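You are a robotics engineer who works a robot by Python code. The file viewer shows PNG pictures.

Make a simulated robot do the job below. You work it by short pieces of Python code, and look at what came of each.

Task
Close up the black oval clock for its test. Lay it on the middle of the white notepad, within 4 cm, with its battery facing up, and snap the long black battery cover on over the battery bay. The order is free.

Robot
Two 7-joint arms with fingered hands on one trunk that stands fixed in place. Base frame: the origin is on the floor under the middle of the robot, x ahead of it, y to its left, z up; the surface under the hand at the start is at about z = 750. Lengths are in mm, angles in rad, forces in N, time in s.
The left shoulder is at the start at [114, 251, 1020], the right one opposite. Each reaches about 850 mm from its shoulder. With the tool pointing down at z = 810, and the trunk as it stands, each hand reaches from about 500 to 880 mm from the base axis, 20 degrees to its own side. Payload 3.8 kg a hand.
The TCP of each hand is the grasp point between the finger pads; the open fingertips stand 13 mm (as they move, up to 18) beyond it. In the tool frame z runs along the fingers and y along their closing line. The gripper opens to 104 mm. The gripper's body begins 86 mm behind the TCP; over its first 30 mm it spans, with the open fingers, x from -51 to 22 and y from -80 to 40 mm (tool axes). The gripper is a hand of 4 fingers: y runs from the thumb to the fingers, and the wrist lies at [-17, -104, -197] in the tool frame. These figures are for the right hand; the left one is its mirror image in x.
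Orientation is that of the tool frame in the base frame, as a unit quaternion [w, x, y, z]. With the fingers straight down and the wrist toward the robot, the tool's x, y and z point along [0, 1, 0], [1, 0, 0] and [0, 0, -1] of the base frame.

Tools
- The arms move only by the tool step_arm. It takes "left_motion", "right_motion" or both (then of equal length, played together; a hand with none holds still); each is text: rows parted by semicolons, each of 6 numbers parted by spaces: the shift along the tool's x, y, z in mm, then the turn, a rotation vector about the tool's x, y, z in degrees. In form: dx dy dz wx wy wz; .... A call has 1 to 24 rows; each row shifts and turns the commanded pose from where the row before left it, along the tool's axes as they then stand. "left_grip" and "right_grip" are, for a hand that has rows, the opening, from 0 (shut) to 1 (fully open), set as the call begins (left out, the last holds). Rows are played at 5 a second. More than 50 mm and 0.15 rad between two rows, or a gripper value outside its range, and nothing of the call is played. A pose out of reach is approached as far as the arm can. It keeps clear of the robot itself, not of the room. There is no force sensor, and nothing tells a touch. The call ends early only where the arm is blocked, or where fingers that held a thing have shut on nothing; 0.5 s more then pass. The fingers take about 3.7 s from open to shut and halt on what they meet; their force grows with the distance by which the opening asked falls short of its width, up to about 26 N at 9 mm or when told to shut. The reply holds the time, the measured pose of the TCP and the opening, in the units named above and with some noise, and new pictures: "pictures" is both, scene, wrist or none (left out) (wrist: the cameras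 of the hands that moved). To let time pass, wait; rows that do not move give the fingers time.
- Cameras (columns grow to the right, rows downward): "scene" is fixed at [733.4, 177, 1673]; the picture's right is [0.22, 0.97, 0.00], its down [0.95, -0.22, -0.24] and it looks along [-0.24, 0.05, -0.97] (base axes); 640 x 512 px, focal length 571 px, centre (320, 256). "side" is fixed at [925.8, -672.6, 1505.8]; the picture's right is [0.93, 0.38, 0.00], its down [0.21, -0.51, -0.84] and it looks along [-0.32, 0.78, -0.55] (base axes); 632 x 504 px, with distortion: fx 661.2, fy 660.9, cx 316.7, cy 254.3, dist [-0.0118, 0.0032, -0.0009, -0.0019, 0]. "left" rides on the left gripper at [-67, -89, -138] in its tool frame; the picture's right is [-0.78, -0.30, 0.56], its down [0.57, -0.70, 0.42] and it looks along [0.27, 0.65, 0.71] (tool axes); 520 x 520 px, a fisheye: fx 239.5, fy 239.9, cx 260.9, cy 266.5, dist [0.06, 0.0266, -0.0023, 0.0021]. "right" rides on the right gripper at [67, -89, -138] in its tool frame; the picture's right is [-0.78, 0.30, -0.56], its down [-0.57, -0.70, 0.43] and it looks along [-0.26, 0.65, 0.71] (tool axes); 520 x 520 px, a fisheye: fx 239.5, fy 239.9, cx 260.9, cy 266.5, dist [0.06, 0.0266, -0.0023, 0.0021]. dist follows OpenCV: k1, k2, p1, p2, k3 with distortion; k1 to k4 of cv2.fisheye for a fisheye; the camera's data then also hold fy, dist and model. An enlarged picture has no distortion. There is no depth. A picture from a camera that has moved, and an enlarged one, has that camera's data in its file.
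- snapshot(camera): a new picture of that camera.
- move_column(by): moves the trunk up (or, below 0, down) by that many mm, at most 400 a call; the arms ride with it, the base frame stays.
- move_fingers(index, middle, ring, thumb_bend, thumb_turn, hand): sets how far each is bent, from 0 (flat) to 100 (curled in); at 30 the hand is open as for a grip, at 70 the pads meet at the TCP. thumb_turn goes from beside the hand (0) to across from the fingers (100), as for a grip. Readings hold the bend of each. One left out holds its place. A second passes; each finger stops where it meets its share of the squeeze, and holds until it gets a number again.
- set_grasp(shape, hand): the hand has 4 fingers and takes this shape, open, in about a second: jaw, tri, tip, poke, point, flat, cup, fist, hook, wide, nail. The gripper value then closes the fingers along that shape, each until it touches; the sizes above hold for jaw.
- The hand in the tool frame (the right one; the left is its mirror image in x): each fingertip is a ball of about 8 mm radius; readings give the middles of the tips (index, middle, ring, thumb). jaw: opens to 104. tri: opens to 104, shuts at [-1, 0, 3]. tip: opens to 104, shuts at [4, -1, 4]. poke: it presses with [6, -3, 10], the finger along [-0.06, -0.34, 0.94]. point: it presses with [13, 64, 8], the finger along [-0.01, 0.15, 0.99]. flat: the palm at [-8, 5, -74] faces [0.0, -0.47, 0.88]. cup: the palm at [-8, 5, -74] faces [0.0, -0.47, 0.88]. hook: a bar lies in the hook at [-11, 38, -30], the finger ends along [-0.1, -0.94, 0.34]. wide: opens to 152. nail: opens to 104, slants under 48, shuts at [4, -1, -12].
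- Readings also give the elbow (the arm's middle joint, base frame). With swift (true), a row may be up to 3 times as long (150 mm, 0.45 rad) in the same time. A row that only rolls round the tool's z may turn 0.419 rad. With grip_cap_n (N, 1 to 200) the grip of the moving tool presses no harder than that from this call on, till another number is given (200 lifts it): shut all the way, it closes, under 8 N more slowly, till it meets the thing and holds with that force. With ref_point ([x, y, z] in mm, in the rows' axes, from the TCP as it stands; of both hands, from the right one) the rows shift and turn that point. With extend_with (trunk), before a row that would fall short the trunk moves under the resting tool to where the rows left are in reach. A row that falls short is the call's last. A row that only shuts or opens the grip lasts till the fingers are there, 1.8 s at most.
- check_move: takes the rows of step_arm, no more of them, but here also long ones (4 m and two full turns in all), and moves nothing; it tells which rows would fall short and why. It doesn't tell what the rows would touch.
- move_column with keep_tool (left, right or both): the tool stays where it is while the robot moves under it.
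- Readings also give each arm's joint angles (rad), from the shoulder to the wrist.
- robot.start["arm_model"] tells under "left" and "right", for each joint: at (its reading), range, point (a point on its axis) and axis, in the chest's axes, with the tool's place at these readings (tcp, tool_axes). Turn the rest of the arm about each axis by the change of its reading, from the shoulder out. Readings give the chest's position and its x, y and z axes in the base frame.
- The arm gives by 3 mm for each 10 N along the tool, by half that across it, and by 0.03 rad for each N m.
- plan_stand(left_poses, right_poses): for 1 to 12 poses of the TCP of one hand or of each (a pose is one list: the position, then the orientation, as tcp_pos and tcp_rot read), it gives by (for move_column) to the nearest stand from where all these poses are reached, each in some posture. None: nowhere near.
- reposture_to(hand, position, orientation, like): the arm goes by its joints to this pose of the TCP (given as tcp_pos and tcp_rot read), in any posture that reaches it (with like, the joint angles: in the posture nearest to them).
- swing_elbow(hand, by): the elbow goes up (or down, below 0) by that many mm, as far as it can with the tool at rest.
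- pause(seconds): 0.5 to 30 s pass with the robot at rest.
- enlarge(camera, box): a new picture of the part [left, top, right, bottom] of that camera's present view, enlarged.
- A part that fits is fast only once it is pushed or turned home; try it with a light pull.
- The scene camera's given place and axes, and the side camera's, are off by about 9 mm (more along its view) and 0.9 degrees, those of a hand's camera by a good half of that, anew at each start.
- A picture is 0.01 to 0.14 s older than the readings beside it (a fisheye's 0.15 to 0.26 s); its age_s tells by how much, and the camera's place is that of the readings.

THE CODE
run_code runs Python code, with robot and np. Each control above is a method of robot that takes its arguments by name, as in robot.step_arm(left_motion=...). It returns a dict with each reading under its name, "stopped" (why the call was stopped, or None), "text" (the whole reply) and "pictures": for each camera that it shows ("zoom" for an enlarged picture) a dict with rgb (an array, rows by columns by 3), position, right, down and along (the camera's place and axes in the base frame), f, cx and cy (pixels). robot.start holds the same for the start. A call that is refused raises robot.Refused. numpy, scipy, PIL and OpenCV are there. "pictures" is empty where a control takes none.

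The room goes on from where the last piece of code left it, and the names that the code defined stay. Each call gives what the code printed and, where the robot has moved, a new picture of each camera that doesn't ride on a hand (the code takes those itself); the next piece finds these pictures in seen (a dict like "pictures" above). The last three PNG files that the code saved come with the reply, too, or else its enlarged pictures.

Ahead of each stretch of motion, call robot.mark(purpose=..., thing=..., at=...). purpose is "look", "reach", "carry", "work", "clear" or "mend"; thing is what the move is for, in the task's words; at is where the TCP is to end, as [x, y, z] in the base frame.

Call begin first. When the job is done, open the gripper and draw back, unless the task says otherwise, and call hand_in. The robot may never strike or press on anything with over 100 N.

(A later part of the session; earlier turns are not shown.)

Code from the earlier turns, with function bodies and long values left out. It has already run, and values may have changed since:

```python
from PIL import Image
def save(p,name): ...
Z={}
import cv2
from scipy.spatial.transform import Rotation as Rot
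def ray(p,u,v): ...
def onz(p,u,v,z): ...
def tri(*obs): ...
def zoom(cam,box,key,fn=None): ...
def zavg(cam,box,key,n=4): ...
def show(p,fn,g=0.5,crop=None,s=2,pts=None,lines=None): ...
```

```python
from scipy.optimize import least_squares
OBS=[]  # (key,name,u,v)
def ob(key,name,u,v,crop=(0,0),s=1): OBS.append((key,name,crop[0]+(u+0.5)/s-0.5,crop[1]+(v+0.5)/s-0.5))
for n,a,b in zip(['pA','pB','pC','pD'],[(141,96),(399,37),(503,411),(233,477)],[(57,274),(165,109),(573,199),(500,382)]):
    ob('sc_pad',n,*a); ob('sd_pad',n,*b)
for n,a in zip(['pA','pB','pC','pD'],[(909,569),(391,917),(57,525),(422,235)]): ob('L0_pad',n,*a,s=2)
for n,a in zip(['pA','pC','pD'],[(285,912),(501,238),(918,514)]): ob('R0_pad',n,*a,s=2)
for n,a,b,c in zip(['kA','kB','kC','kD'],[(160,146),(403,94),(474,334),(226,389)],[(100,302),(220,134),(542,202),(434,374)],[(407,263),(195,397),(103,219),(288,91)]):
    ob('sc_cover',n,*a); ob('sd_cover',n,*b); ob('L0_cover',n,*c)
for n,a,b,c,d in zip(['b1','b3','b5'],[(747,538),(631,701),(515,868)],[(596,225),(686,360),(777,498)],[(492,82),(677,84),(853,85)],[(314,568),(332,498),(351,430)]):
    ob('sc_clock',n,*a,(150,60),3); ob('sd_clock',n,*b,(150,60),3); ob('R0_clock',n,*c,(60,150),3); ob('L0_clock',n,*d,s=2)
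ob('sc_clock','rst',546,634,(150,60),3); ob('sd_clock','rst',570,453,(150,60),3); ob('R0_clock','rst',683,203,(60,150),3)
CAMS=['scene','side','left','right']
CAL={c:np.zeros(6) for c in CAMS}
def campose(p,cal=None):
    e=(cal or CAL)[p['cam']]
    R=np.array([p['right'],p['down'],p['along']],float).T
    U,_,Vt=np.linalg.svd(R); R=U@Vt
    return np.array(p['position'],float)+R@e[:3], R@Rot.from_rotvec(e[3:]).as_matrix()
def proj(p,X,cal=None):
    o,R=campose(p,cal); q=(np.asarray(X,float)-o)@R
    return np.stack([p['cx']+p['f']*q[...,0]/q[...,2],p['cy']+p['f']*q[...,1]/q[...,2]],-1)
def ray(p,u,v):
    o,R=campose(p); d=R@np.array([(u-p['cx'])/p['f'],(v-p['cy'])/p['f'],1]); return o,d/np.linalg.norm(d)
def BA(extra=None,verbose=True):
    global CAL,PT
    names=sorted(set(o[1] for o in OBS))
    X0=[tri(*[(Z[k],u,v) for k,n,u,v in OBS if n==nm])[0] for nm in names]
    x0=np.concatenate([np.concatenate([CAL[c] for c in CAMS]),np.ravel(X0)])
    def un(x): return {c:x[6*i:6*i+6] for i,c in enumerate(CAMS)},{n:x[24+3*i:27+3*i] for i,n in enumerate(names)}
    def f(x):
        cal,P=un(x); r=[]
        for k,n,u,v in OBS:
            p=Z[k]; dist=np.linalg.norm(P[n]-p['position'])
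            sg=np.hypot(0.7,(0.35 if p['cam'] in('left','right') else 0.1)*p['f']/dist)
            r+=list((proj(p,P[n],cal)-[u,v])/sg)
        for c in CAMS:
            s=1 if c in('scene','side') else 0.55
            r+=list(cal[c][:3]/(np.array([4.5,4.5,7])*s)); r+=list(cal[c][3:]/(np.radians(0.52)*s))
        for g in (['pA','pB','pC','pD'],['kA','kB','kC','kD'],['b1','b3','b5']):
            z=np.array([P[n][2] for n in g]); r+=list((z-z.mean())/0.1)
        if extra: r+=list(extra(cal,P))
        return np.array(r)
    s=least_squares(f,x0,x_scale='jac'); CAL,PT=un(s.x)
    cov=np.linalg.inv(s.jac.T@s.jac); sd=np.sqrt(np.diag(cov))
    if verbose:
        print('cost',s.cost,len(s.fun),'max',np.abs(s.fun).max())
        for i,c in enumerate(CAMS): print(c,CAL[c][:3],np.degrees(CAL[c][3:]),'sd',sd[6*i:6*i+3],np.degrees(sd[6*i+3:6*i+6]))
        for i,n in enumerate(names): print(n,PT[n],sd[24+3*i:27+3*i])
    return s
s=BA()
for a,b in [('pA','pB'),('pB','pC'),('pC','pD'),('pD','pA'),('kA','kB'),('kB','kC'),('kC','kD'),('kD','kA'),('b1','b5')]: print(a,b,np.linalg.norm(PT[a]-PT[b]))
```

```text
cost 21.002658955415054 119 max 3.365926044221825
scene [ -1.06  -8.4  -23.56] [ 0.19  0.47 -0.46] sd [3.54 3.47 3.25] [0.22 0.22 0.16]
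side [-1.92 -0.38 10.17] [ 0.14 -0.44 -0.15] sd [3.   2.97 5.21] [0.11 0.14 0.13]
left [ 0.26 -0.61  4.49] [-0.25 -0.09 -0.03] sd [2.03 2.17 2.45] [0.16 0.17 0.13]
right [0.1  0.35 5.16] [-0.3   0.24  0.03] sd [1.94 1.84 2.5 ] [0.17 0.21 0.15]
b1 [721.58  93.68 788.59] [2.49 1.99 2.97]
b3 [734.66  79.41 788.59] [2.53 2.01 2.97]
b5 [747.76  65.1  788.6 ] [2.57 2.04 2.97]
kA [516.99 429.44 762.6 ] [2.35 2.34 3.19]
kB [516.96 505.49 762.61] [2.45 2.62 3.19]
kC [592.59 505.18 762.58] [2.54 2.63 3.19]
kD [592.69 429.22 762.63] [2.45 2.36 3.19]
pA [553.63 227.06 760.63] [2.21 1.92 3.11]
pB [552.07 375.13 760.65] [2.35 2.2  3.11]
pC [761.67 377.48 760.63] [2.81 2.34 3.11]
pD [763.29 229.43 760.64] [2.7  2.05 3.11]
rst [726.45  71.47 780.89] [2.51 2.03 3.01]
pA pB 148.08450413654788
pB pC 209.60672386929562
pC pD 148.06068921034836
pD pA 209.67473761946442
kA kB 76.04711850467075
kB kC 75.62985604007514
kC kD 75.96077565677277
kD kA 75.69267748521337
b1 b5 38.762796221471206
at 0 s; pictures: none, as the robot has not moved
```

```python
def cp(u,v,crop=(0,0),s=1): return (crop[0]+(u+0.5)/s-0.5,crop[1]+(v+0.5)/s-0.5)
def height(p,u,v,X):
    s=least_squares(lambda z:proj(p,[X[0],X[1],z[0]])-[u,v],[X[2]]); return s.x[0],s.fun
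print('pad bottom',height(Z['sd_pad'],499,396,PT['pD']),height(Z['sd_pad'],58,288,PT['pA']),height(Z['L0_pad'],*cp(911,588,s=2),PT['pA']))
print('pink bottom',height(Z['sd_cover'],432,413,PT['kD']),height(Z['sd_cover'],100,339,PT['kA']))
# clock frame
ex=(PT['b1']-PT['b5']); ex[2]=0; ex/=np.linalg.norm(ex); ez=np.array([0,0,1.]); ey=np.cross(ex,ez)  # ey toward the buttons
print(ex,ey,np.degrees(np.arctan2(ey[1],ey[0])))
O=PT['b3'].copy(); O[2]=0
loc=lambda X:np.array([(X-O)@ex,(X-O)@ey,X[2]])
sc=lambda u,v:(Z['sc_clock'],*cp(u,v,(150,60),3)); sd=lambda u,v:(Z['sd_clock'],*cp(u,v,(150,60),3)); rr=lambda u,v:(Z['R0_clock'],*cp(u,v,(60,150),3)); ll=lambda u,v:(Z['L0_clock'],*cp(u,v,s=2))
for nm,o in dict(bay_top_plus=[sc(802,353),sd(460,118),rr(326,125),ll(330,617)],bay_top_minus=[sc(362,984),sd(803,642),rr(1018,123),ll(401,356)],
                 bay_low_plus=[sc(527,153),sd(112,262),rr(362,447),ll(560,588)],bay_low_minus=[sc(88,771),rr(1061,411)],
                 s1=[sc(655,88),sd(138,126),rr(217,388),ll(498,638)],s2=[sc(63,920),sd(577,843),rr(1156,348)],s3=[sc(915,279),rr(180,103),ll(288,688)],s4=[sc(333,1117),sd(912,752)]).items():
    X,e=tri(*o); print(nm,X,loc(X),e)
for uv in [(300,577),(1040,520),(700,552)]: print('base r',loc(onz(*rr(*uv),753)))
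for uv in [(60,435),(400,1020),(680,1135),(900,1070)]: print('base s',loc(onz(*sd(*uv),753)))
for uv in [(340,840),(575,712),(245,805)]: print('base l',loc(onz(*ll(*uv),753)))
for z in (758,765,772):
  for uv in [(808,657),(670,855),(300,440),(600,935),(830,60),(170,1135)]: print(z,'sc',loc(onz(*sc(*uv),z)))
```

```text
pad bottom (np.float64(752.5779357496937), array([-0.79, -0.1 ])) (np.float64(752.3625694934457), array([-0.76, -0.  ])) (np.float64(752.6512851969062), array([ 0.51, -0.03]))
pink bottom (np.float64(752.9763970215018), array([-0.28, -0.02])) (np.float64(753.0258555701488), array([-1.04, -0.02]))
[-0.68  0.74  0.  ] [ 0.74  0.68 -0.  ] 42.492892734275024
bay_top_plus [705.47 102.47 789.52] [ 36.73  -5.95 789.52] [0.3, 0.4, 0.12, 0.43]
bay_top_minus [755.5   48.12 789.27] [-37.15  -5.77 789.27] [0.38, 0.3, 0.5, 0.07]
bay_low_plus [679.55  78.4  783.15] [ 36.48 -41.32 783.15] [0.37, 0.94, 0.54, 0.61]
bay_low_minus [729.44  24.45 783.62] [-37.   -40.97 783.62] [0.21, 0.21]
s1 [676.15  92.87 786.04] [ 49.45 -34.05 786.04] [0.15, 0.12, 0.66, 0.46]
s2 [743.04  19.9  785.49] [-49.53 -34.02 785.49] [0.21, 0.22, 0.23]
s3 [700.7  115.   785.74] [ 49.19  -1.   785.74] [0.13, 0.28, 0.37]
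s4 [767.22  42.71 784.82] [-49.05  -0.78 784.82] [0.08, 0.08]
base r [ 38.59 -42.73 753.  ]
base r [-44.06 -42.22 753.  ]
base r [ -3.29 -43.21 753.  ]
base s [ 44.91 -42.84 753.  ]
base s [-35.63 -43.03 753.  ]
base s [-56.89 -25.12 753.  ]
base s [-56.62  -3.14 753.  ]
base l [ 56.58  -9.59 753.  ]
base l [ 33.62 -44.26 753.  ]
base l [ 40.88   9.57 753.  ]
758 sc [ 11.47  10.27 758.  ]
758 sc [-12.43  10.23 758.  ]
758 sc [ -1.11 -45.8  758.  ]
758 sc [-22.85   9.02 758.  ]
758 sc [ 61.51 -23.54 758.  ]
758 sc [-63.5  -15.28 758.  ]
765 sc [ 11.94  10.66 765.  ]
765 sc [-11.78  10.62 765.  ]
765 sc [ -0.55 -44.99 765.  ]
765 sc [-22.12   9.42 765.  ]
765 sc [ 61.61 -22.89 765.  ]
765 sc [-62.47 -14.7  765.  ]
772 sc [ 12.41  11.05 772.  ]
772 sc [-11.14  11.01 772.  ]
772 sc [  0.01 -44.19 772.  ]
772 sc [-21.4    9.82 772.  ]
772 sc [ 61.7  -22.25 772.  ]
772 sc [-61.44 -14.12 772.  ]
at 0 s; pictures: none, as the robot has not moved
```

```python
sc=lambda u,v:(Z['sc_cover'],*cp(u,v,(200,90),3)); sd=lambda u,v:(Z['sd_cover'],*cp(u,v,(120,140),3)); ll=lambda u,v:(Z['L0_cover'],*cp(u,v,(120,90),3))
C={}
for nm,o in dict(near_feet=[sc(82,134),sd(57,341),ll(671,626)],near_notch=[sc(424,61),sd(226,94),ll(377,806)],far_notch=[sc(628,758),sd(1170,296),ll(89,287)],far_feet=[sc(284,838),sd(1019,549),ll(345,112)],
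                 notch=[sc(503,409),sd(683,197),ll(238,518)],foot_near_end=[sc(280,172),sd(248,186),ll(475,613)],foot_far_end=[sc(433,702),sd(968,339),ll(245,228)]).items():
    X,e=tri(*o); C[nm]=X; print(nm,X,e)
def onplane(p,u,v,P0,n):
    o,d=ray(p,u,v); return o+d*((P0-o)@n)/(d@n)
ax=C['far_notch']-C['near_notch']; ax[2]=0; ax/=np.linalg.norm(ax); print(ax)
print('near end profile, left cam')
for uv in [(377,806),(420,770),(480,722),(540,680),(600,644),(640,626),(660,621),(671,626)]: print(onplane(*ll(*uv),C['near_notch'],ax))
print('far end profile, left cam')
for uv in [(89,287),(140,236),(200,190),(260,146),(300,120),(335,107)]: print(onplane(*ll(*uv),C['far_notch'],ax))
print('near end, side')
for uv in [(222,95),(170,135),(120,190),(85,245),(62,300),(57,341)]: print(onplane(*sd(*uv),C['near_notch'],ax))
```

```text
near_feet [518.02 450.24 763.2 ] [0.24, 0.13, 0.18]
near_notch [518.2  485.25 764.46] [0.03, 0.11, 0.13]
far_notch [591.39 485.09 764.44] [0.21, 0.13, 0.22]
far_feet [591.64 450.2  763.44] [0.3, 0.35, 0.62]
notch [554.78 482.77 765.57] [0.23, 0.04, 0.25]
foot_near_end [527.33 465.85 769.89] [0.44, 0.39, 0.29]
foot_far_end [582.38 465.92 769.7 ] [0.24, 0.32, 0.18]
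[ 1. -0.  0.]
near end profile, left cam
[518.2  485.19 764.25]
[518.19 479.21 765.85]
[518.17 471.16 767.65]
[518.15 463.69 768.36]
[518.14 456.76 768.01]
[518.13 452.6  766.71]
[518.12 450.81 765.35]
[518.12 450.39 763.22]
far end profile, left cam
[591.39 485.21 764.71]
[591.38 476.83 767.29]
[591.36 468.29 768.06]
[591.34 459.99 768.5 ]
[591.33 454.77 768.27]
[591.32 450.96 766.54]
near end, side
[518.2  484.64 764.77]
[518.17 473.44 767.6 ]
[518.15 462.91 768.82]
[518.14 455.71 768.21]
[518.13 451.1  766.14]
[518.12 450.25 763.13]
at 0 s; pictures: none, as the robot has not moved
```

```python
ST=dict(robot.start)
def Ryaw(deg):
    a=np.radians(deg); y=np.array([np.cos(a),np.sin(a),0]); z=np.array([0,0,-1.]); return np.array([np.cross(y,z),y,z]).T
def q_of(R): q=Rot.from_matrix(R).as_quat(); return [q[3],q[0],q[1],q[2]]
def R_of(q): return Rot.from_quat([q[1],q[2],q[3],q[0]]).as_matrix()
def pose(p,R): return [float(v) for v in list(p)+q_of(R)]
CC=O+ey*-17.5; PADC=np.mean([PT[n] for n in ['pA','pB','pC','pD']],0); CV=np.mean([C[n] for n in ['near_feet','near_notch','far_notch','far_feet']],0)
print(CC,PADC,CV)
def ps(**k):
    try: r=robot.plan_stand(**k); return r['text']
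    except robot.Refused as e: return 'REF '+str(e)
print('R clock',ps(right_poses=[pose([CC[0],CC[1],775],Ryaw(42.5))]))
for y in (0,42.5,60,90): print('R pad',y,ps(right_poses=[pose([PADC[0],PADC[1],782],Ryaw(y))]))
print('L clock',ps(left_poses=[pose([CC[0],CC[1],775],Ryaw(42.5)),pose([CC[0],CC[1],850],Ryaw(42.5))]))
for y in (-137,-90,-45,0,42.5,60,90): print('L pad',y,ps(left_poses=[pose([PADC[0],PADC[1],782],Ryaw(y)),pose([PADC[0],PADC[1],850],Ryaw(y))]))
for y in (-90,0,90): print('L cover',y,ps(left_poses=[pose([CV[0],CV[1],765],Ryaw(y)),pose([CV[0],CV[1],850],Ryaw(y))]))
AM=robot.start['arm_model']
def fk(h,q,st=None):
    st=st or ST; m=AM[h]; R=np.eye(3); t=np.zeros(3); pts=[]
    for i in range(7):
        P=np.array(m['point'][i]); pts.append(R@P+t)
        Ri=Rot.from_rotvec(np.array(m['axis'][i])*(q[i]-m['at'][i])).as_matrix()
        t=t+R@(P-Ri@P); R=R@Ri
    Rc=np.array(st['chest axes']).T; pc=np.array(st['chest position'])
    return Rc@(R@np.array(m['tcp'])+t)+pc, Rc@R@np.array(m['tool_axes']).T, np.array(pts)@Rc.T+pc
print(fk('left',ST['left_joint angles']))
def ik(h,p,R,q0,dz=0):
    rg=np.array(AM[h]['range']); q0=np.array(q0)
    def f(q):
        a,b,_=fk(h,q); return np.concatenate([a+[0,0,dz]-p,300*Rot.from_matrix(b@R.T).as_rotvec(),0.5*(q-q0)])
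    s=least_squares(f,np.clip(q0,rg[:,0]+1e-3,rg[:,1]-1e-3),bounds=(rg[:,0],rg[:,1])); return s.x,np.linalg.norm(s.fun[:6])
```

```text
[721.76  67.58   0.  ] [657.66 302.27 760.64] [554.81 467.7  763.88]
R clock by: -100.0
R pad 0 by: None
R pad 42.5 by: None
R pad 60 by: None
R pad 90 by: None
L clock by: None
L pad -137 by: None
L pad -90 by: -100.0
L pad -45 by: -100.0
L pad 0 by: 0.0
L pad 42.5 by: 0.0
L pad 60 by: 0.0
L pad 90 by: -100.0
L cover -90 by: -100.0
L cover 0 by: 0.0
L cover 90 by: 0.0
(array([ 387.74,  471.22, 1037.49]), array([[-0.,  1.,  0.],
       [ 1.,  0., -0.],
       [-0.,  0., -1.]]), array([[ 113.42,  181.99, 1020.48],
       [ 113.37,  250.99, 1020.51],
       [ 117.07,  345.86, 1002.2 ],
       [ 141.45,  571.42,  984.2 ],
       [ 192.89,  563.31, 1069.28],
       [ 283.2 ,  488.08, 1234.  ],
       [ 316.32,  488.1 , 1190.09]]))
at 0 s; pictures: scene, side
```

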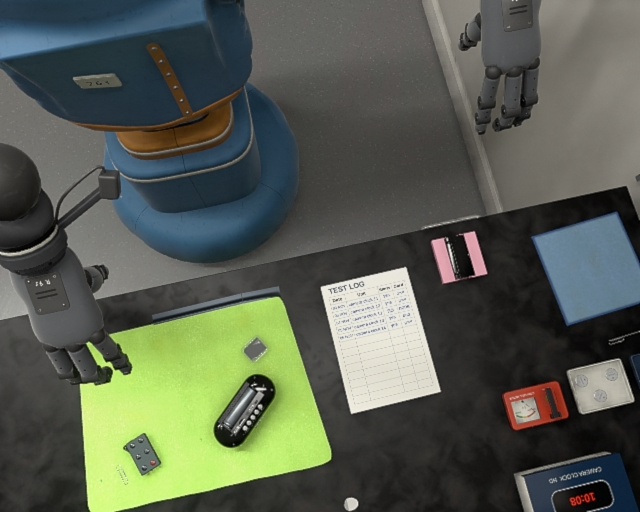

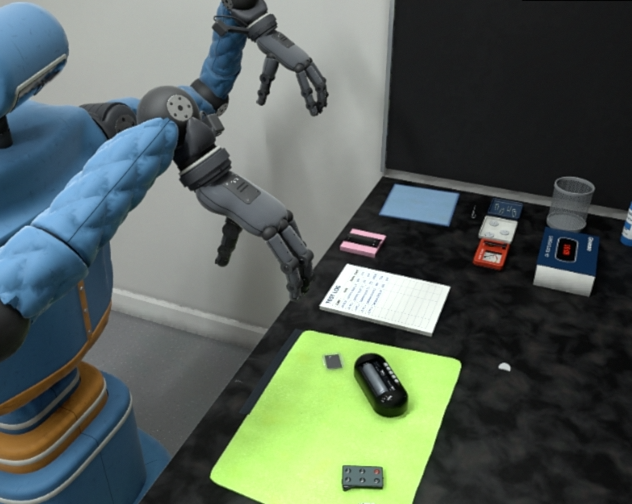

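```python
rng=np.random.default_rng(0)
def ikall(h,p,R,dz=0,n=12):
    rg=np.array(AM[h]['range']); out=[]
    for i in range(n):
        q0=ST[h+'_joint angles'] if i==0 else rng.uniform(rg[:,0],rg[:,1])
        q,e=ik(h,np.array(p,float),R,q0,dz); out.append((round(e,1),round(float(np.min(np.minimum(q-rg[:,0],rg[:,1]-q))),2),q))
    return out
for nm,h,p,y in [('Lclock','left',[CC[0],CC[1],775],42.5),('Lclock','left',[CC[0],CC[1],775],-47.5),('Rclock','right',[CC[0],CC[1],775],42.5),('Lpad','left',[PADC[0],PADC[1],785],42.5),('Lpad','left',[PADC[0],PADC[1],785],0),('Lcov','left',[CV[0],CV[1],770],90),('Lcov','left',[CV[0],CV[1],770],-90)]:
    o=ikall(h,p,Ryaw(y)); print(nm,y,o[0],'best',sorted(o,key=lambda t:(t[0]>0.5,t[0] if t[0]>0.5 else -t[1]))[0])
    pts=fk(h,o[0][2])[2]; print('   elbow',pts[3],'wrist',pts[5],np.linalg.norm(pts[5]-pts[1]))
def rows_from(p0,R0,poses):
    rows=[];p=np.array(p0,float);R=R0
    for pn,Rn in poses:
        rows.append(np.concatenate([R.T@(np.array(pn)-p),np.degrees(Rot.from_matrix(R.T@Rn).as_rotvec())])); p=np.array(pn,float);R=Rn
    return rows
txt=lambda rows:'; '.join(' '.join('%.3f'%v for v in r) for r in rows)
CMD={h:(np.array(ST[h+'_tcp_pos'],float),R_of(ST[h+'_tcp_rot'])) for h in('left','right')}
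def chk(h,poses):
    try: return robot.check_move(**{h+'_motion':txt(rows_from(*CMD[h],poses))})['text']
    except robot.Refused as e: return 'REF '+str(e)
print(chk('left',[([620,300,950],Ryaw(15)),([CC[0],CC[1],850],Ryaw(42.5)),([CC[0],CC[1],775],Ryaw(42.5))]))
print(chk('left',[([620,300,950],Ryaw(-15)),([CC[0],CC[1],850],Ryaw(-47.5)),([CC[0],CC[1],775],Ryaw(-47.5))]))
print(chk('right',[([CC[0],CC[1],850],Ryaw(42.5)),([CC[0],CC[1],775],Ryaw(42.5))]))
```

```text
Lclock 42.5 (np.float64(0.0), 0.23, array([ 1.36, -0.13, -0.76,  0.98, -0.01, -1.78,  1.3 ])) best (np.float64(0.0), 0.43, array([ 1.83,  0.03, -1.77,  0.98, -2.09,  1.51, -1.38]))
   elbow [406.7  190.04 897.83] wrist [633.39   9.44 971.56] 575.4605013399017
Lclock -47.5 (np.float64(0.0), 0.48, array([ 1.27,  0.08, -0.49,  1.09,  0.74, -1.39, -0.37])) best (np.float64(0.0), 0.6, array([ 1.36,  0.2 , -0.77,  1.09,  0.97, -1.26, -0.25]))
   elbow [401.57 261.39 873.4 ] wrist [663.64 155.93 971.58] 560.5525866655719
Rclock 42.5 (np.float64(1.7), 0.0, array([ 1.8 , -0.02, -1.72,  0.82, -1.57,  0.8 , -3.  ])) best (np.float64(0.0), 0.21, array([ 1.4 , -0.19, -0.63,  0.81,  0.6 , -1.22, -0.13]))
   elbow [ 434.89 -215.41 1007.25] wrist [654.19 -15.24 971.4 ] 591.8144224385807
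Lpad 42.5 (np.float64(0.0), 0.09, array([ 1.06,  0.45, -0.51,  1.68,  0.15, -1.92,  1.05])) best (np.float64(0.0), 0.5, array([ 2.09,  0.72, -2.07,  1.68, -2.07,  1.34, -1.32]))
   elbow [345.87 377.26 833.93] wrist [569.3  244.13 981.56] 457.64683723574325
Lpad 0 (np.float64(0.0), 0.42, array([ 0.96,  0.56, -0.34,  1.73,  0.55, -1.59,  0.37])) best (np.float64(0.0), 0.55, array([ 2.06,  0.94, -2.01,  1.73,  1.11, -0.88,  1.02]))
   elbow [315.47 413.34 826.59] wrist [553.25 319.1  981.57] 446.8229379638602
Lcov 90 (np.float64(0.0), 0.0, array([ 1.35,  1.05, -1.11,  1.75,  0.79, -2.01,  2.06])) best (np.float64(0.0), 0.0, array([ 1.35,  1.05, -1.11,  1.75,  0.79, -2.01,  2.06]))
   elbow [282.45 517.68 949.14] wrist [537.96 363.26 966.55] 442.4795183099409
Lcov -90 (np.float64(0.0), 0.0, array([ 1.07,  0.8 , -0.15,  1.08,  1.38, -2.01, -1.56])) best (np.float64(0.0), 0.55, array([ 1.85,  1.12, -1.8 ,  1.08, -0.81,  1.45,  1.42]))
   elbow [299.25 479.09 885.52] wrist [571.68 572.1  966.58] 562.1966076879025
left hand would fall short: row 2, 3 (row 2: joint 1, 2 at its end (1 is at the shoulder); short by 149.0 mm and 0.262 rad; another posture of the arm reaches the last pose; with extend_with the robot looks for a place from which the rows are in reach)
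left fingertips at the last pose, as now bent (base frame): [[772.0, 98.0, 773.0], [757.0, 116.0, 772.0], [741.0, 133.0, 776.0], [676.0, 26.0, 775.0]]
left hand would fall short: row 2, 3 (row 2: joint 1, 2 at its end (1 is at the shoulder); short by 70.0 mm and 0.14 rad; another posture of the arm reaches the last pose; with extend_with the robot looks for a place from which the rows are in reach)
left fingertips at the last pose, as now bent (base frame): [[752.0, 15.0, 773.0], [769.0, 30.0, 772.0], [787.0, 46.0, 776.0], [680.0, 111.0, 775.0]]
every row is in reach
right fingertips at the last pose, as now bent (base frame): [[757.0, 115.0, 773.0], [774.0, 99.0, 772.0], [789.0, 81.0, 776.0], [678.0, 26.0, 775.0]]
at 0 s; pictures: scene, side
```

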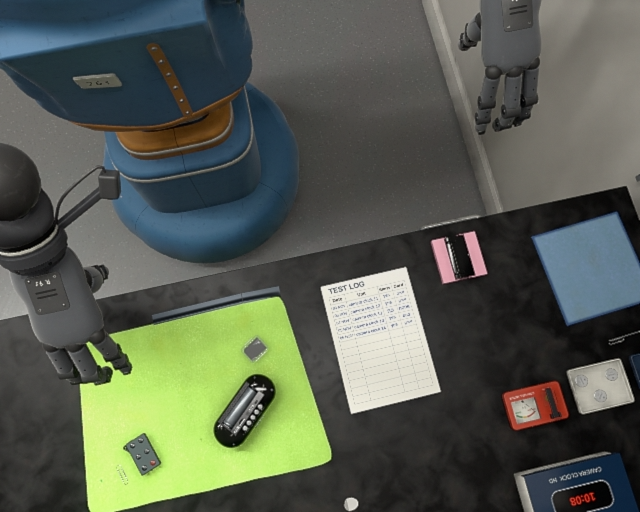

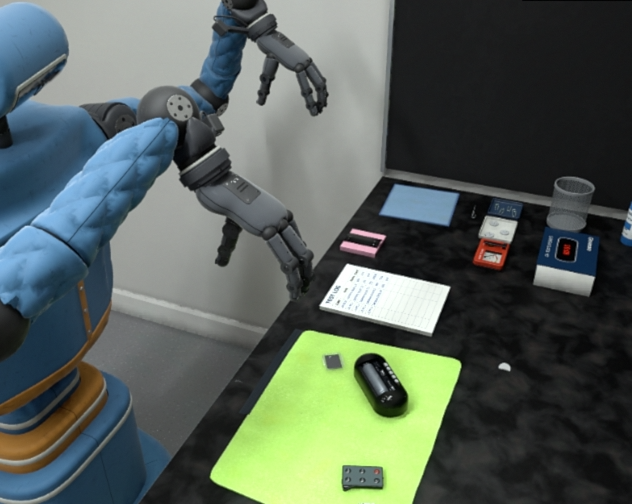

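```python
def chk2(L,Rr=None):
    k={'left_motion':txt(rows_from(*CMD['left'],L))}
    if Rr: k['right_motion']=txt(rows_from(*CMD['right'],Rr+[Rr[-1]]*(len(L)-len(Rr))))
    try: return robot.check_move(**k)['text'].split('left fingertips')[0]
    except robot.Refused as e: return 'REF '+str(e)
RP=[([520,-300,1020],Ryaw(0))]
tail=[([CC[0],CC[1],850],Ryaw(42.5)),([CC[0],CC[1],775],Ryaw(42.5)),([CC[0],CC[1],830],Ryaw(42.5)),([PADC[0],PADC[1],830],Ryaw(20)),([PADC[0],PADC[1],780],Ryaw(20)),([PADC[0],PADC[1],850],Ryaw(20)),([CV[0],CV[1],850],Ryaw(90)),([CV[0],CV[1],765],Ryaw(90))]
for mid in ([470,400,900],[500,380,950],[550,300,900],[550,300,1000],[480,330,980]):
  for y in (0,20):
    print(mid,y,chk2([(mid,Ryaw(y))]+tail,RP))
for nm,p,y in [('clock',[CC[0],CC[1],775],42.5),('pad',[PADC[0],PADC[1],785],20),('cov',[CV[0],CV[1],770],90),('covup',[CV[0],CV[1],850],90)]:
    for q0 in ([1.3,0.3,-0.8,1.4,0.5,-1.7,1.3],[1.7,0.5,-1.4,1.4,0.8,-1.5,1.5],[2.1,0.5,-2.0,1.4,1.1,-1.4,1.8]):
        q,e=ik('left',np.array(p),Ryaw(y),q0); print(nm,q,round(e,1),fk('left',q)[2][3])
```

```text
[470, 400, 900] 0 every row is in reach

[470, 400, 900] 20 every row is in reach

[500, 380, 950] 0 left hand would fall short: row 2, 3, 4, 5 (row 2: joint 2 at its end (1 is at the shoulder); short by 140.0 mm and 0.262 rad; another posture of the arm reaches the last pose; with extend_with the robot looks for a place from which the rows are in reach)

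[500, 380, 950] 20 left hand would fall short: row 2, 3, 4, 5 (row 2: joint 1, 2 at its end (1 is at the shoulder); short by 150.0 mm and 0.157 rad; another posture of the arm reaches the last pose; with extend_with the robot looks for a place from which the rows are in reach)

[550, 300, 900] 0 left hand would fall short: row 2, 3, 4, 5 (row 2: joint 1, 2 at its end (1 is at the shoulder); short by 129.0 mm and 0.332 rad; another posture of the arm reaches the last pose; with extend_with the robot looks for a place from which the rows are in reach)

[550, 300, 900] 20 left hand would fall short: row 2, 3, 4, 5 (row 2: joint 1, 2 at its end (1 is at the shoulder); short by 143.0 mm and 0.209 rad; another posture of the arm reaches the last pose; with extend_with the robot looks for a place from which the rows are in reach)

[550, 300, 1000] 0 left hand would fall short: row 2, 3, 4, 5 (row 2: joint 2 at its end (1 is at the shoulder); short by 147.0 mm and 0.332 rad; another posture of the arm reaches the last pose; with extend_with the robot looks for a place from which the rows are in reach)

[550, 300, 1000] 20 left hand would fall short: row 2, 3, 4, 5 (row 2: joint 2 at its end (1 is at the shoulder); short by 163.0 mm and 0.209 rad; another posture of the arm reaches the last pose; with extend_with the robot looks for a place from which the rows are in reach)

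[480, 330, 980] 0 left hand would fall short: row 2, 3, 4, 5 (row 2: joint 1, 2 at its end (1 is at the shoulder); short by 145.0 mm and 0.279 rad; another posture of the arm reaches the last pose; with extend_with the robot looks for a place from which the rows are in reach)

[480, 330, 980] 20 left hand would fall short: row 2, 3, 4, 5 (row 2: joint 2 at its end (1 is at the shoulder); short by 159.0 mm and 0.157 rad; another posture of the arm reaches the last pose; with extend_with the robot looks for a place from which the rows are in reach)

clock [ 1.46 -0.04 -1.01  0.98  0.27 -1.76  1.44] 0.0 [419.1  211.94 921.44]
clock [ 1.68  0.03 -1.47  0.98  0.75 -1.64  1.66] 0.0 [433.59 231.9  976.9 ]
clock [ 1.91  0.   -1.93  0.98  1.2  -1.43  1.8 ] 0.0 [ 435.6   224.18 1036.4 ]
pad [ 1.18  0.74 -0.78  1.75  0.58 -1.6   0.98] 0.0 [327.57 452.97 885.86]
pad [ 1.64  0.9  -1.44  1.75  0.84 -1.35  1.26] 0.0 [333.84 485.01 982.64]
pad [ 2.1   0.84 -2.07  1.75  1.02 -1.09  1.46] 0.0 [ 342.36  474.32 1070.4 ]
cov [ 1.35  1.05 -1.11  1.75  0.79 -2.01  2.06] 0.0 [282.45 517.67 949.15]
cov [ 1.56  1.08 -1.39  1.75  0.91 -1.92  2.14] 0.0 [285.1  522.38 979.78]
cov [ 2.11  1.03 -2.12  1.75  1.17 -1.67  2.29] 0.0 [ 296.92  515.06 1057.58]
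covup [ 1.86  1.1  -1.53  1.77  1.05 -2.01  2.1 ] 0.0 [ 286.72  524.31 1027.25]
covup [ 1.86  1.1  -1.53  1.77  1.05 -2.01  2.1 ] 0.0 [ 286.72  524.31 1027.26]
covup [ 2.25  1.05 -2.06  1.77  1.24 -1.82  2.19] 0.0 [ 284.88  518.13 1083.9 ]
at 0 s; pictures: scene, side
```

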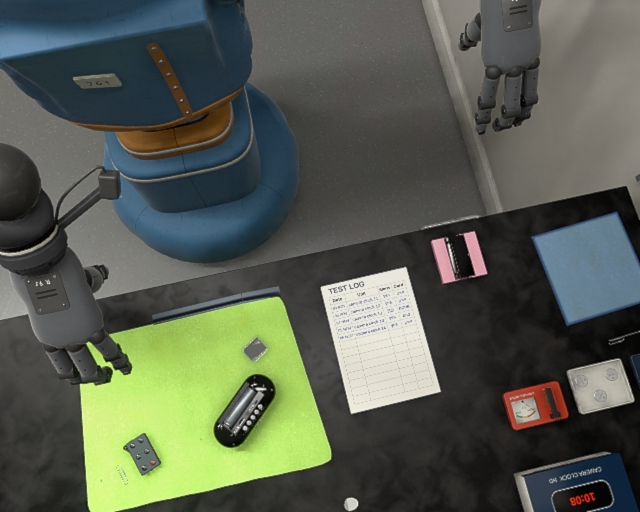

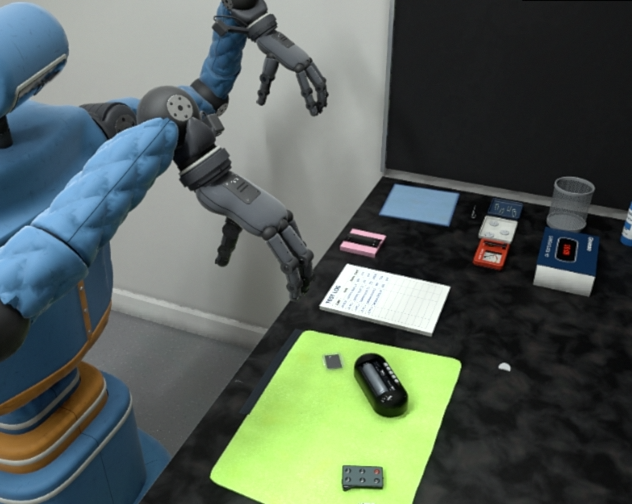

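```python
from scipy.interpolate import CubicSpline, PchipInterpolator
def path(h,way,step=40,ang=0.12,n=None,start=None):
    p0,R0=start or CMD[h]
    P=np.array([p0]+[w[0] for w in way],float); RV=np.array([np.zeros(3)]+[Rot.from_matrix(w[1]@R0.T).as_rotvec() for w in way])
    d=np.maximum(np.linalg.norm(np.diff(P,axis=0),axis=1)/step,np.linalg.norm(np.diff(RV,axis=0),axis=1)/ang)+1e-6
    s=np.concatenate([[0],np.cumsum(d)]); f=PchipInterpolator(s,np.hstack([P,RV]))
    n=n or int(np.ceil(s[-1]+1.3))
    w=np.ones(n)
    if n>=5: w[0]=w[-1]=0.5; w[1]=w[-2]=0.85
    elif n>=3: w[0]=w[-1]=0.6
    V=f(np.cumsum(w)/w.sum()*s[-1])
    return [(v[:3],Rot.from_rotvec(v[3:]).as_matrix()@R0) for v in V]
def report(r,h='left'):
    ST.update({k:v for k,v in r.items() if k!='pictures'})
    p=np.array(ST[h+'_tcp_pos']); R=R_of(ST[h+'_tcp_rot'])
    print('stopped',r['stopped'],'| t',ST['time_s'],'| pos',p,'err',p-CMD[h][0],'roterr',np.degrees(Rot.from_matrix(R@CMD[h][1].T).as_rotvec()),'gap',ST[h+'_finger_gap'])
    print('  q',ST[h+'_joint angles'],'elbow',ST[h+'_elbow'],'bend',ST[h+'_bend'],'chest',ST['chest position']); print('  tips',ST[h+'_fingertips'])
def play(L=None,Rr=None,**k):
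    if L: k['left_motion']=txt(rows_from(*CMD['left'],L))
    if Rr: k['right_motion']=txt(rows_from(*CMD['right'],Rr))
    r=robot.step_arm(**k)
    if L: CMD['left']=(np.array(L[-1][0],float),L[-1][1])
    if Rr: CMD['right']=(np.array(Rr[-1][0],float),Rr[-1][1])
    report(r,'left' if L else 'right')
    if r['stopped']: print(r['text'])
    return r
L=path('left',[([470,400,900],Ryaw(6)),([590,245,858],Ryaw(22)),([CC[0]-4,CC[1]+5,835],Ryaw(42.5))],step=42)
Rr=path('right',[([560,-240,1017],Ryaw(0))],n=9); Rr+= [Rr[-1]]*(len(L)-len(Rr))
print(len(L),[round(np.linalg.norm(r[:3])) for r in rows_from(*CMD['left'],L)])
print(chk2(L+tail[1:],Rr))
```

```text
16 [23, 38, 43, 39, 34, 36, 40, 42, 43, 41, 40, 40, 40, 40, 34, 20]
every row is in reach
at 0 s; pictures: scene, side
```

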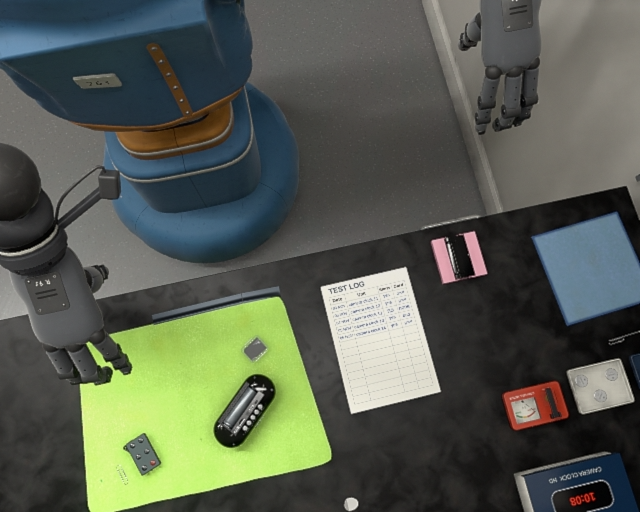

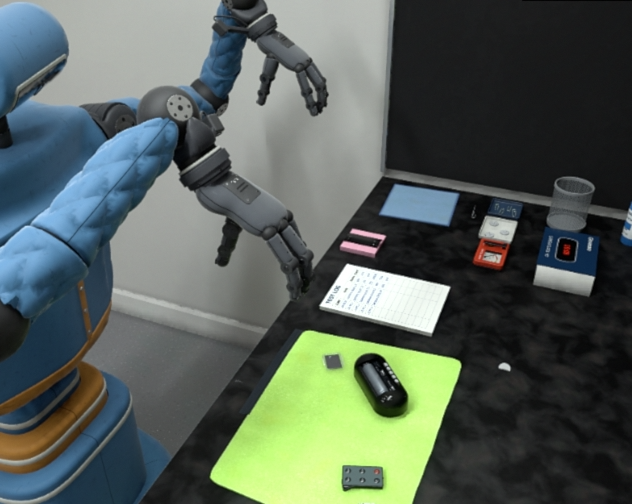

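```python
G=CC-4*ex
L=path('left',[([470,400,900],Ryaw(6)),([590,245,858],Ryaw(22)),([G[0],G[1],835],Ryaw(42.5))],step=42)
Rr=path('right',[([560,-240,1017],Ryaw(0))],n=9); Rr+= [Rr[-1]]*(len(L)-len(Rr))
robot.mark(purpose='reach',thing='black oval clock',at=[float(G[0]),float(G[1]),778])
r=play(L,Rr,left_grip=0.8,pictures='wrist')
save(r['pictures']['left'],'a.png')
```

```text
stopped None | t 4.8 | pos [723.2  63.  835.7] err [-1.26 -1.63  0.7 ] roterr [-0.05 -0.1  -0.04] gap 85.2
  q [1.63, -0.007, -1.124, 1.016, 0.483, -1.831, 1.485] elbow [435.7, 221.9, 969.1] bend [38.0, 38.0, 38.0, 37.0, 98.0] chest [98.4, -0.6, 1023.9]
  tips [[-10.5, 48.6, 4.0], [11.6, 49.8, 4.2], [34.4, 50.2, -0.2], [0.0, -49.2, 3.3]]
at 5 s; pictures: scene, side, a.png
```

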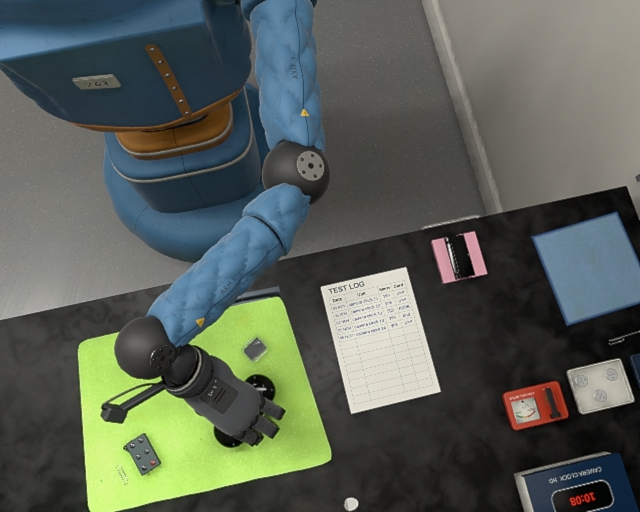

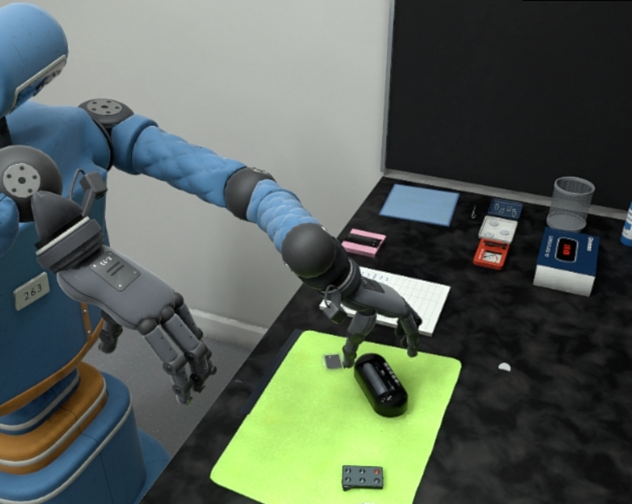

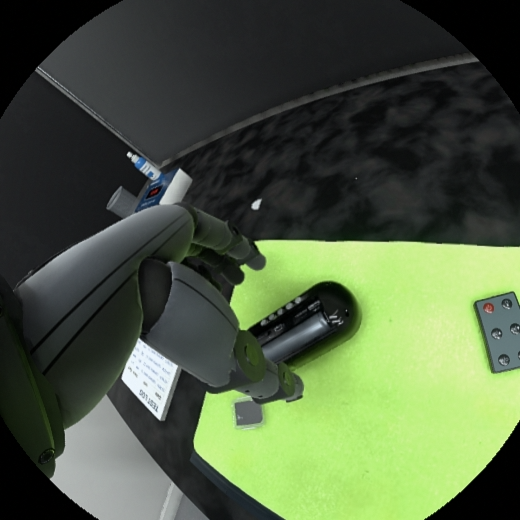

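```python
def tipsW(st=None,h='left'):
    st=st or ST; return np.array(st[h+'_tcp_pos'])+np.array(st[h+'_fingertips'])@R_of(st[h+'_tcp_rot']).T
def circ(p,X,r=8):
    o,R=campose(p); d=X-o; d/=np.linalg.norm(d); a=np.cross(d,[0.1,0.2,1]); a/=np.linalg.norm(a); b=np.cross(d,a); t=np.linspace(0,2*np.pi,40)[:,None]
    return proj(p,X+r*(np.cos(t)*a+np.sin(t)*b))
S1=dict(ST)
p=zavg('left',[225,235,385,415],'L1'); show(p,'a.png',0.6,None,2,pts=proj(p,[PT[n] for n in['b1','b3','b5','rst']]),lines=[circ(p,X) for X in tipsW()])
p=zavg('side',[325,310,435,425],'sd1'); show(p,'b.png',0.6,None,2,lines=[circ(p,X) for X in tipsW()])
p=zavg('left',[110,330,200,430],'L1_pad'); show(p,'c.png',0.8,None,2,pts=proj(p,[PT[n] for n in['pA','pB']]))
```

```text
at 5 s; pictures: a.png, b.png, c.png
```

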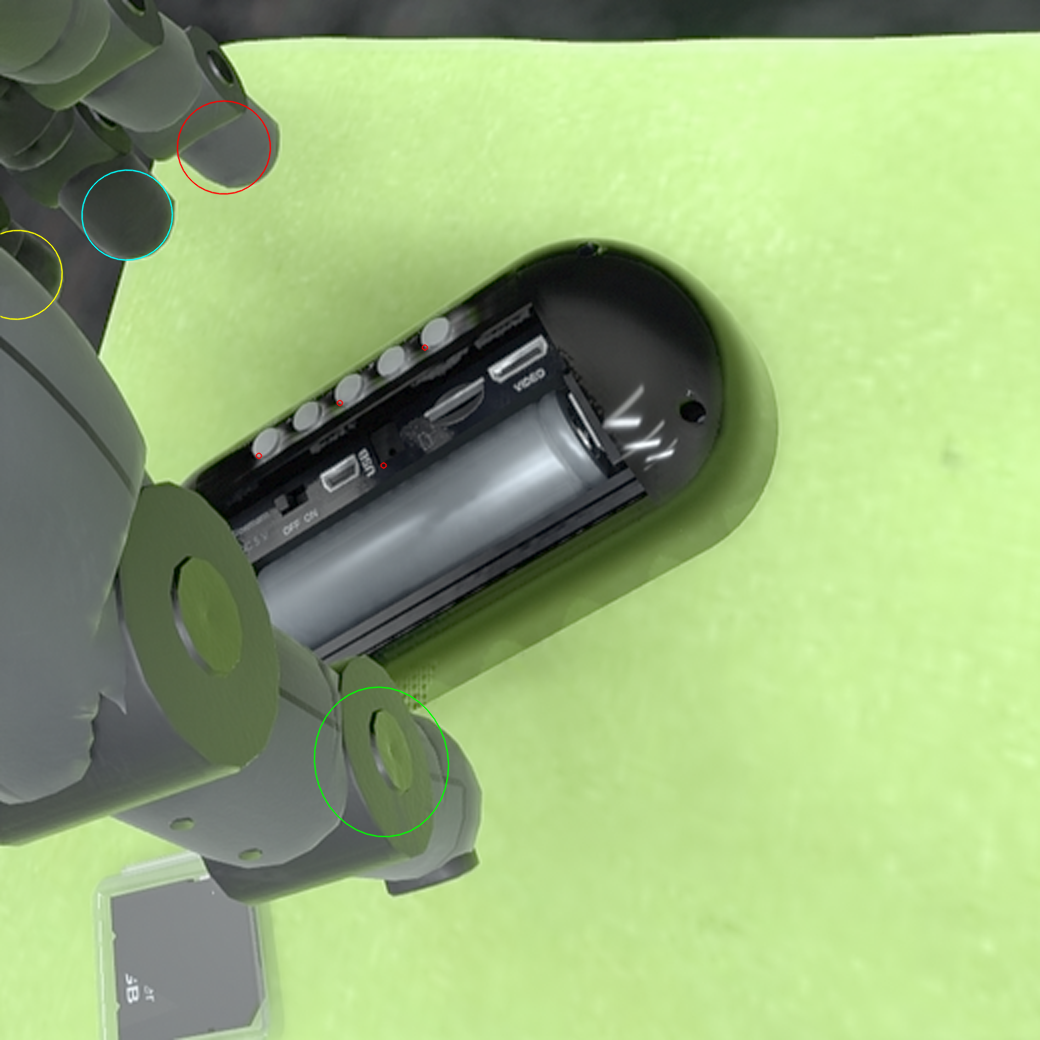

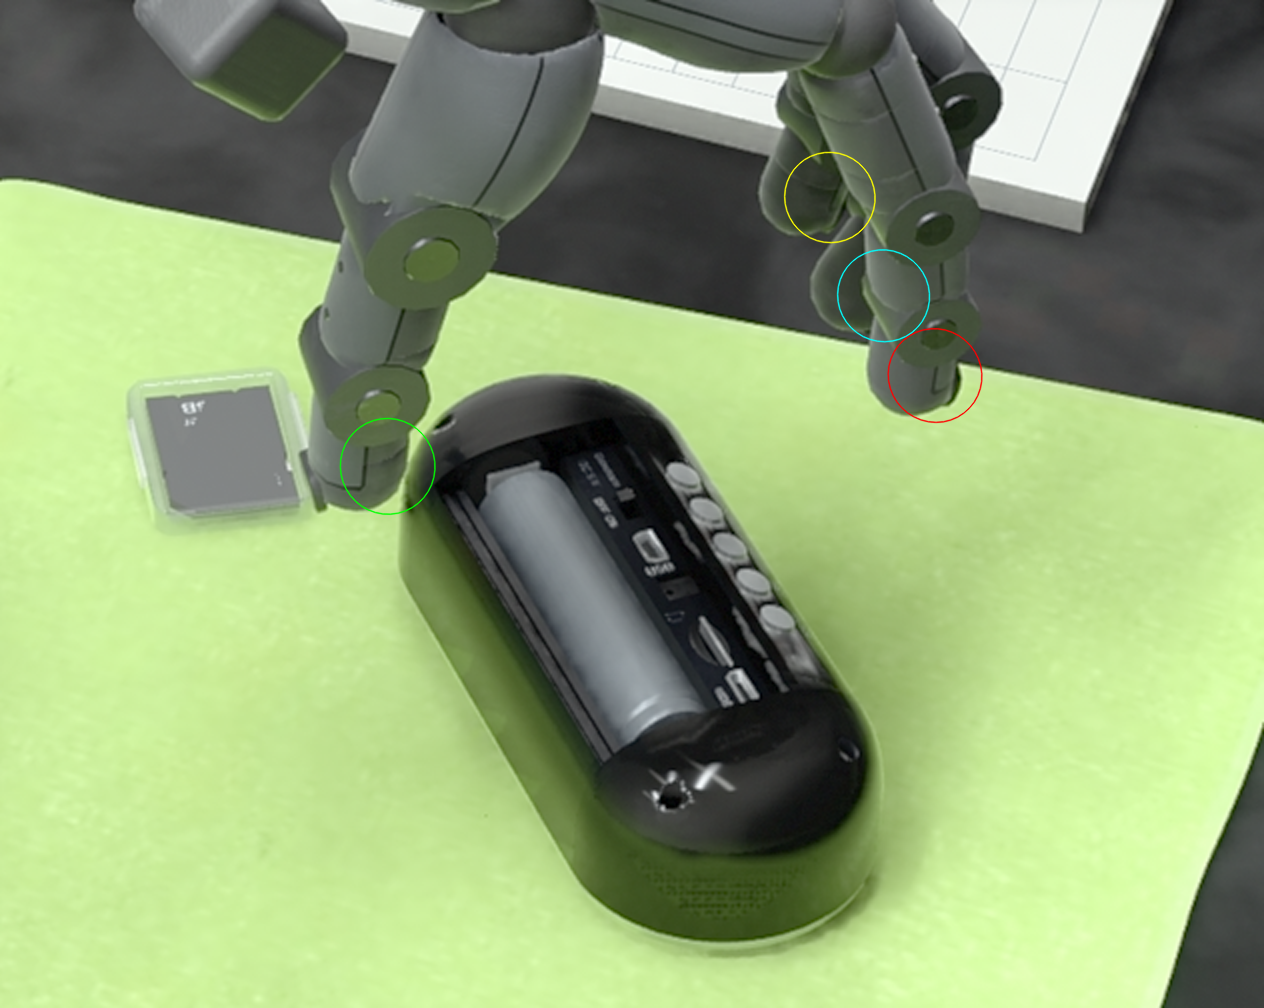

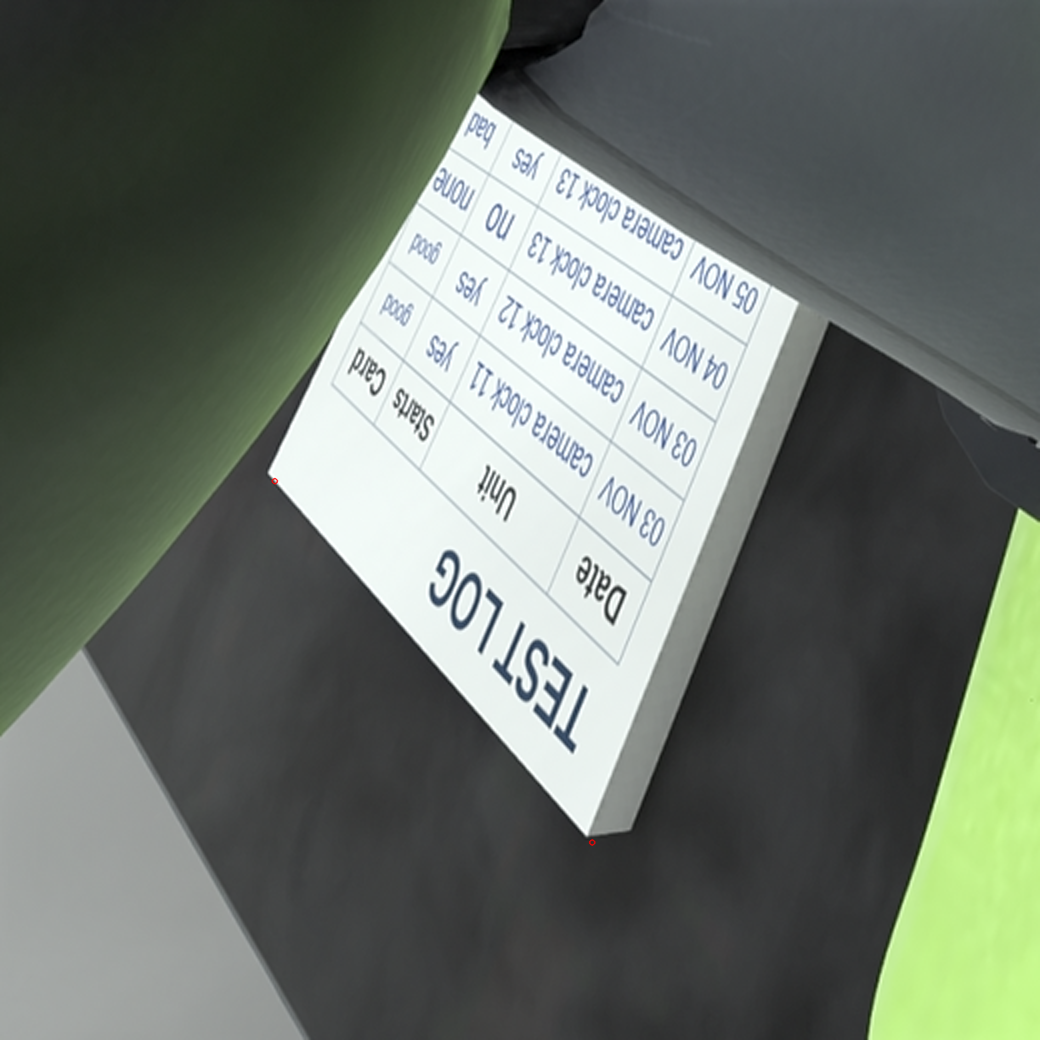

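```python
for n,a in zip(['b1','b3','b5','rst'],[(267,441),(349,388),(436,332),(393,452)]): ob('L1',n,*a,s=2)
ob('L1_pad','pA',588,836,s=2); ob('L1_pad','pB',268,473,s=2)
ob('L1','h1',392,750,s=2); ob('sd1','h1',379,404,s=2); ob('L1','h2',207,615,s=2); ob('sd1','h2',431,258,s=2); ob('L1','h3',221,68,s=2); ob('sd1','h3',938,333,s=2)
T=tipsW(S1)
KN=[('sd1',T[0],cp(911,370,s=2)),('sd1',T[1],cp(856,286,s=2)),('sd1',T[2],cp(804,191,s=2)),('sd1',T[3],cp(358,461,s=2)),('L1',T[0],cp(234,141,s=2)),('L1',T[1],cp(128,213,s=2))]
def extra(cal,P):
    r=[]
    for k,X,uv in KN:
        p=Z[k]; r+=list((proj(p,X,cal)-uv)/(0.7*p['f']/np.linalg.norm(X-p['position'])))
    for a,b,d in [('pA','pB',148),('pB','pC',210),('pC','pD',148),('pD','pA',210)]: r.append((np.linalg.norm(P[a]-P[b])-d)/0.4)
    return r
PT_old=dict(PT)
s=BA(extra)
print(np.array(extra(CAL,PT)))
def clockframe():
    global ex,ey,O
    ex=(PT['b1']-PT['b5']); ex[2]=0; ex/=np.linalg.norm(ex); ey=np.cross(ex,[0,0,1.]); O=PT['b3']-17.5*ey
clockframe(); print(O,np.degrees(np.arctan2(ey[1],ey[0])))
loc=lambda X:np.array([(X-O)@ex,(X-O)@ey,X[2]-O[2]])
sc=lambda u,v:(Z['sc_clock'],*cp(u,v,(150,60),3)); sd=lambda u,v:(Z['sd_clock'],*cp(u,v,(150,60),3)); rr=lambda u,v:(Z['R0_clock'],*cp(u,v,(60,150),3)); ll=lambda u,v:(Z['L0_clock'],*cp(u,v,s=2)); l1=lambda u,v:(Z['L1'],*cp(u,v,s=2))
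sil=[sd(345,34),sd(200,72),sd(100,150),sd(58,270),sd(52,380),sd(520,85),sd(600,185),sd(950,690),sd(975,830),ll(560,274),ll(630,300),ll(647,370),ll(400,325),ll(330,395),ll(243,720),ll(241,780),l1(595,238),l1(680,270),l1(740,330),l1(777,420),l1(720,544),l1(560,630),sd(680,1135),sd(400,1020)]
for z in range(-36,5,2):
    rs=[]
    for o in sil:
        q=loc(onz(*o,O[2]+z)); rs.append(np.hypot(max(abs(q[0])-35,0),q[1]))
    print(z,round(O[2]+z,1),np.sort(rs)[:5])
```

```text
cost 32.03246261413952 159 max 3.1223074998159768
scene [  1.58  -7.61 -21.86] [ 0.02  0.46 -0.56] sd [3.42 3.29 1.47] [0.2  0.2  0.09]
side [ 2.84 -0.31 10.96] [ 0.07 -0.48 -0.24] sd [1.54 1.84 2.09] [0.09 0.08 0.09]
left [-1.43 -0.04 10.5 ] [-0.17  0.04 -0.21] sd [0.45 0.52 0.96] [0.09 0.07 0.06]
right [-1.53 -2.29  8.06] [-0.21  0.29 -0.  ] sd [1.41 1.17 1.37] [0.14 0.19 0.12]
b1 [725.51  95.73 786.79] [0.33 0.71 0.69]
b3 [738.6   81.46 786.8 ] [0.33 0.71 0.69]
b5 [751.73  67.16 786.81] [0.33 0.71 0.69]
h1 [692.87  19.72 855.08] [0.44 1.09 1.23]
h2 [700.22  21.82 887.25] [0.47 1.44 1.49]
h3 [771.87  80.3  848.03] [0.36 0.97 0.92]
kA [520.47 430.96 760.48] [0.63 0.65 0.76]
kB [520.34 506.9  760.5 ] [0.71 0.64 0.77]
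kC [595.91 506.81 760.46] [0.68 0.6  0.77]
kD [596.11 430.93 760.51] [0.59 0.6  0.76]
pA [557.31 228.92 758.69] [0.46 0.74 0.65]
pB [555.58 376.86 758.69] [0.54 0.72 0.66]
pC [765.26 379.55 758.67] [0.53 0.66 0.66]
pD [767.1  231.54 758.69] [0.42 0.66 0.66]
rst [730.38  73.5  779.06] [0.34 0.73 0.73]
[-0.2  -0.23  0.86  0.83  0.56 -0.05  0.94 -0.48 -1.02  0.96  0.5   0.29 -0.13 -0.76  0.06 -0.49]
[725.71  69.63 786.8 ] 42.544352870135285
-36 750.8 [22.88 25.39 26.4  26.71 26.91]
-34 752.8 [24.74 26.34 26.97 27.12 27.15]
-32 754.8 [26.6  27.1  27.38 27.54 27.55]
-30 756.8 [27.08 27.98 28.1  28.13 28.2 ]
-28 758.8 [27.09 28.13 28.28 28.43 28.67]
-26 760.8 [27.12 28.35 28.51 28.88 29.11]
-24 762.8 [27.18 28.64 28.78 28.89 28.93]
-22 764.8 [27.26 28.2  28.41 28.57 28.76]
-20 766.8 [27.37 27.79 27.89 28.2  28.23]
-18 768.8 [27.41 27.41 27.5  27.98 27.98]
-16 770.8 [27.07 27.15 27.67 27.89 28.03]
-14 772.8 [26.75 27.12 27.44 27.85 27.95]
-12 774.8 [26.26 26.47 27.32 27.72 27.75]
-10 776.8 [25.21 26.23 26.79 26.82 26.99]
-8 778.8 [24.18 25.46 25.98 26.02 26.04]
-6 780.8 [23.14 23.71 24.31 24.76 25.33]
-4 782.8 [22.05 22.11 22.51 22.55 23.17]
-2 784.8 [20.25 20.5  20.76 20.88 21.08]
0 786.8 [18.   18.55 19.1  19.19 19.34]
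2 788.8 [15.75 16.61 16.81 17.87 17.94]
4 790.8 [13.5  14.71 15.05 16.73 16.85]
at 5 s; pictures: none, as the robot has not moved
```

```python
OFF=np.array([1.2,1.6,-0.7])
G=O-4*ex; G[2]=774.5
robot.mark(purpose='reach',thing='black oval clock',at=[float(v) for v in G])
r=play(path('left',[([G[0]+OFF[0],G[1]+OFF[1],805],Ryaw(42.5)),(G+OFF,Ryaw(42.5))],step=20),left_grip=0.68)
S2=dict(ST)
p=zavg('left',[225,215,405,415],'L2',2); show(p,'a.png',0.6,None,2,pts=proj(p,[PT[n] for n in['b1','b3','b5','rst']]),lines=[circ(p,X) for X in tipsW()])
p=zavg('side',[325,320,435,435],'sd2',2); show(p,'b.png',0.6,None,2,lines=[circ(p,X) for X in tipsW()])
print([loc(X) for X in tipsW()])
```

```text
stopped None | t 6.2 | pos [728.6  68.3 773.7] err [-1.01  0.02 -0.1 ] roterr [-0.1   0.05 -0.04] gap 69.9
  q [1.534, -0.007, -1.148, 0.977, 0.429, -1.73, 1.511] elbow [428.5, 223.3, 938.8] bend [43.0, 43.0, 43.0, 44.0, 99.0] chest [98.5, -0.6, 1023.8]
  tips [[-10.4, 43.3, 4.0], [11.5, 43.6, 3.9], [33.3, 43.3, 0.0], [-0.5, -43.9, 3.2]]
[array([-13.4 ,  44.51, -17.17]), array([  8.5 ,  44.84, -17.08]), array([ 30.3 ,  44.58, -13.2 ]), array([ -3.37, -42.68, -16.21])]
at 6 s; pictures: scene, side, a.png, b.png
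```

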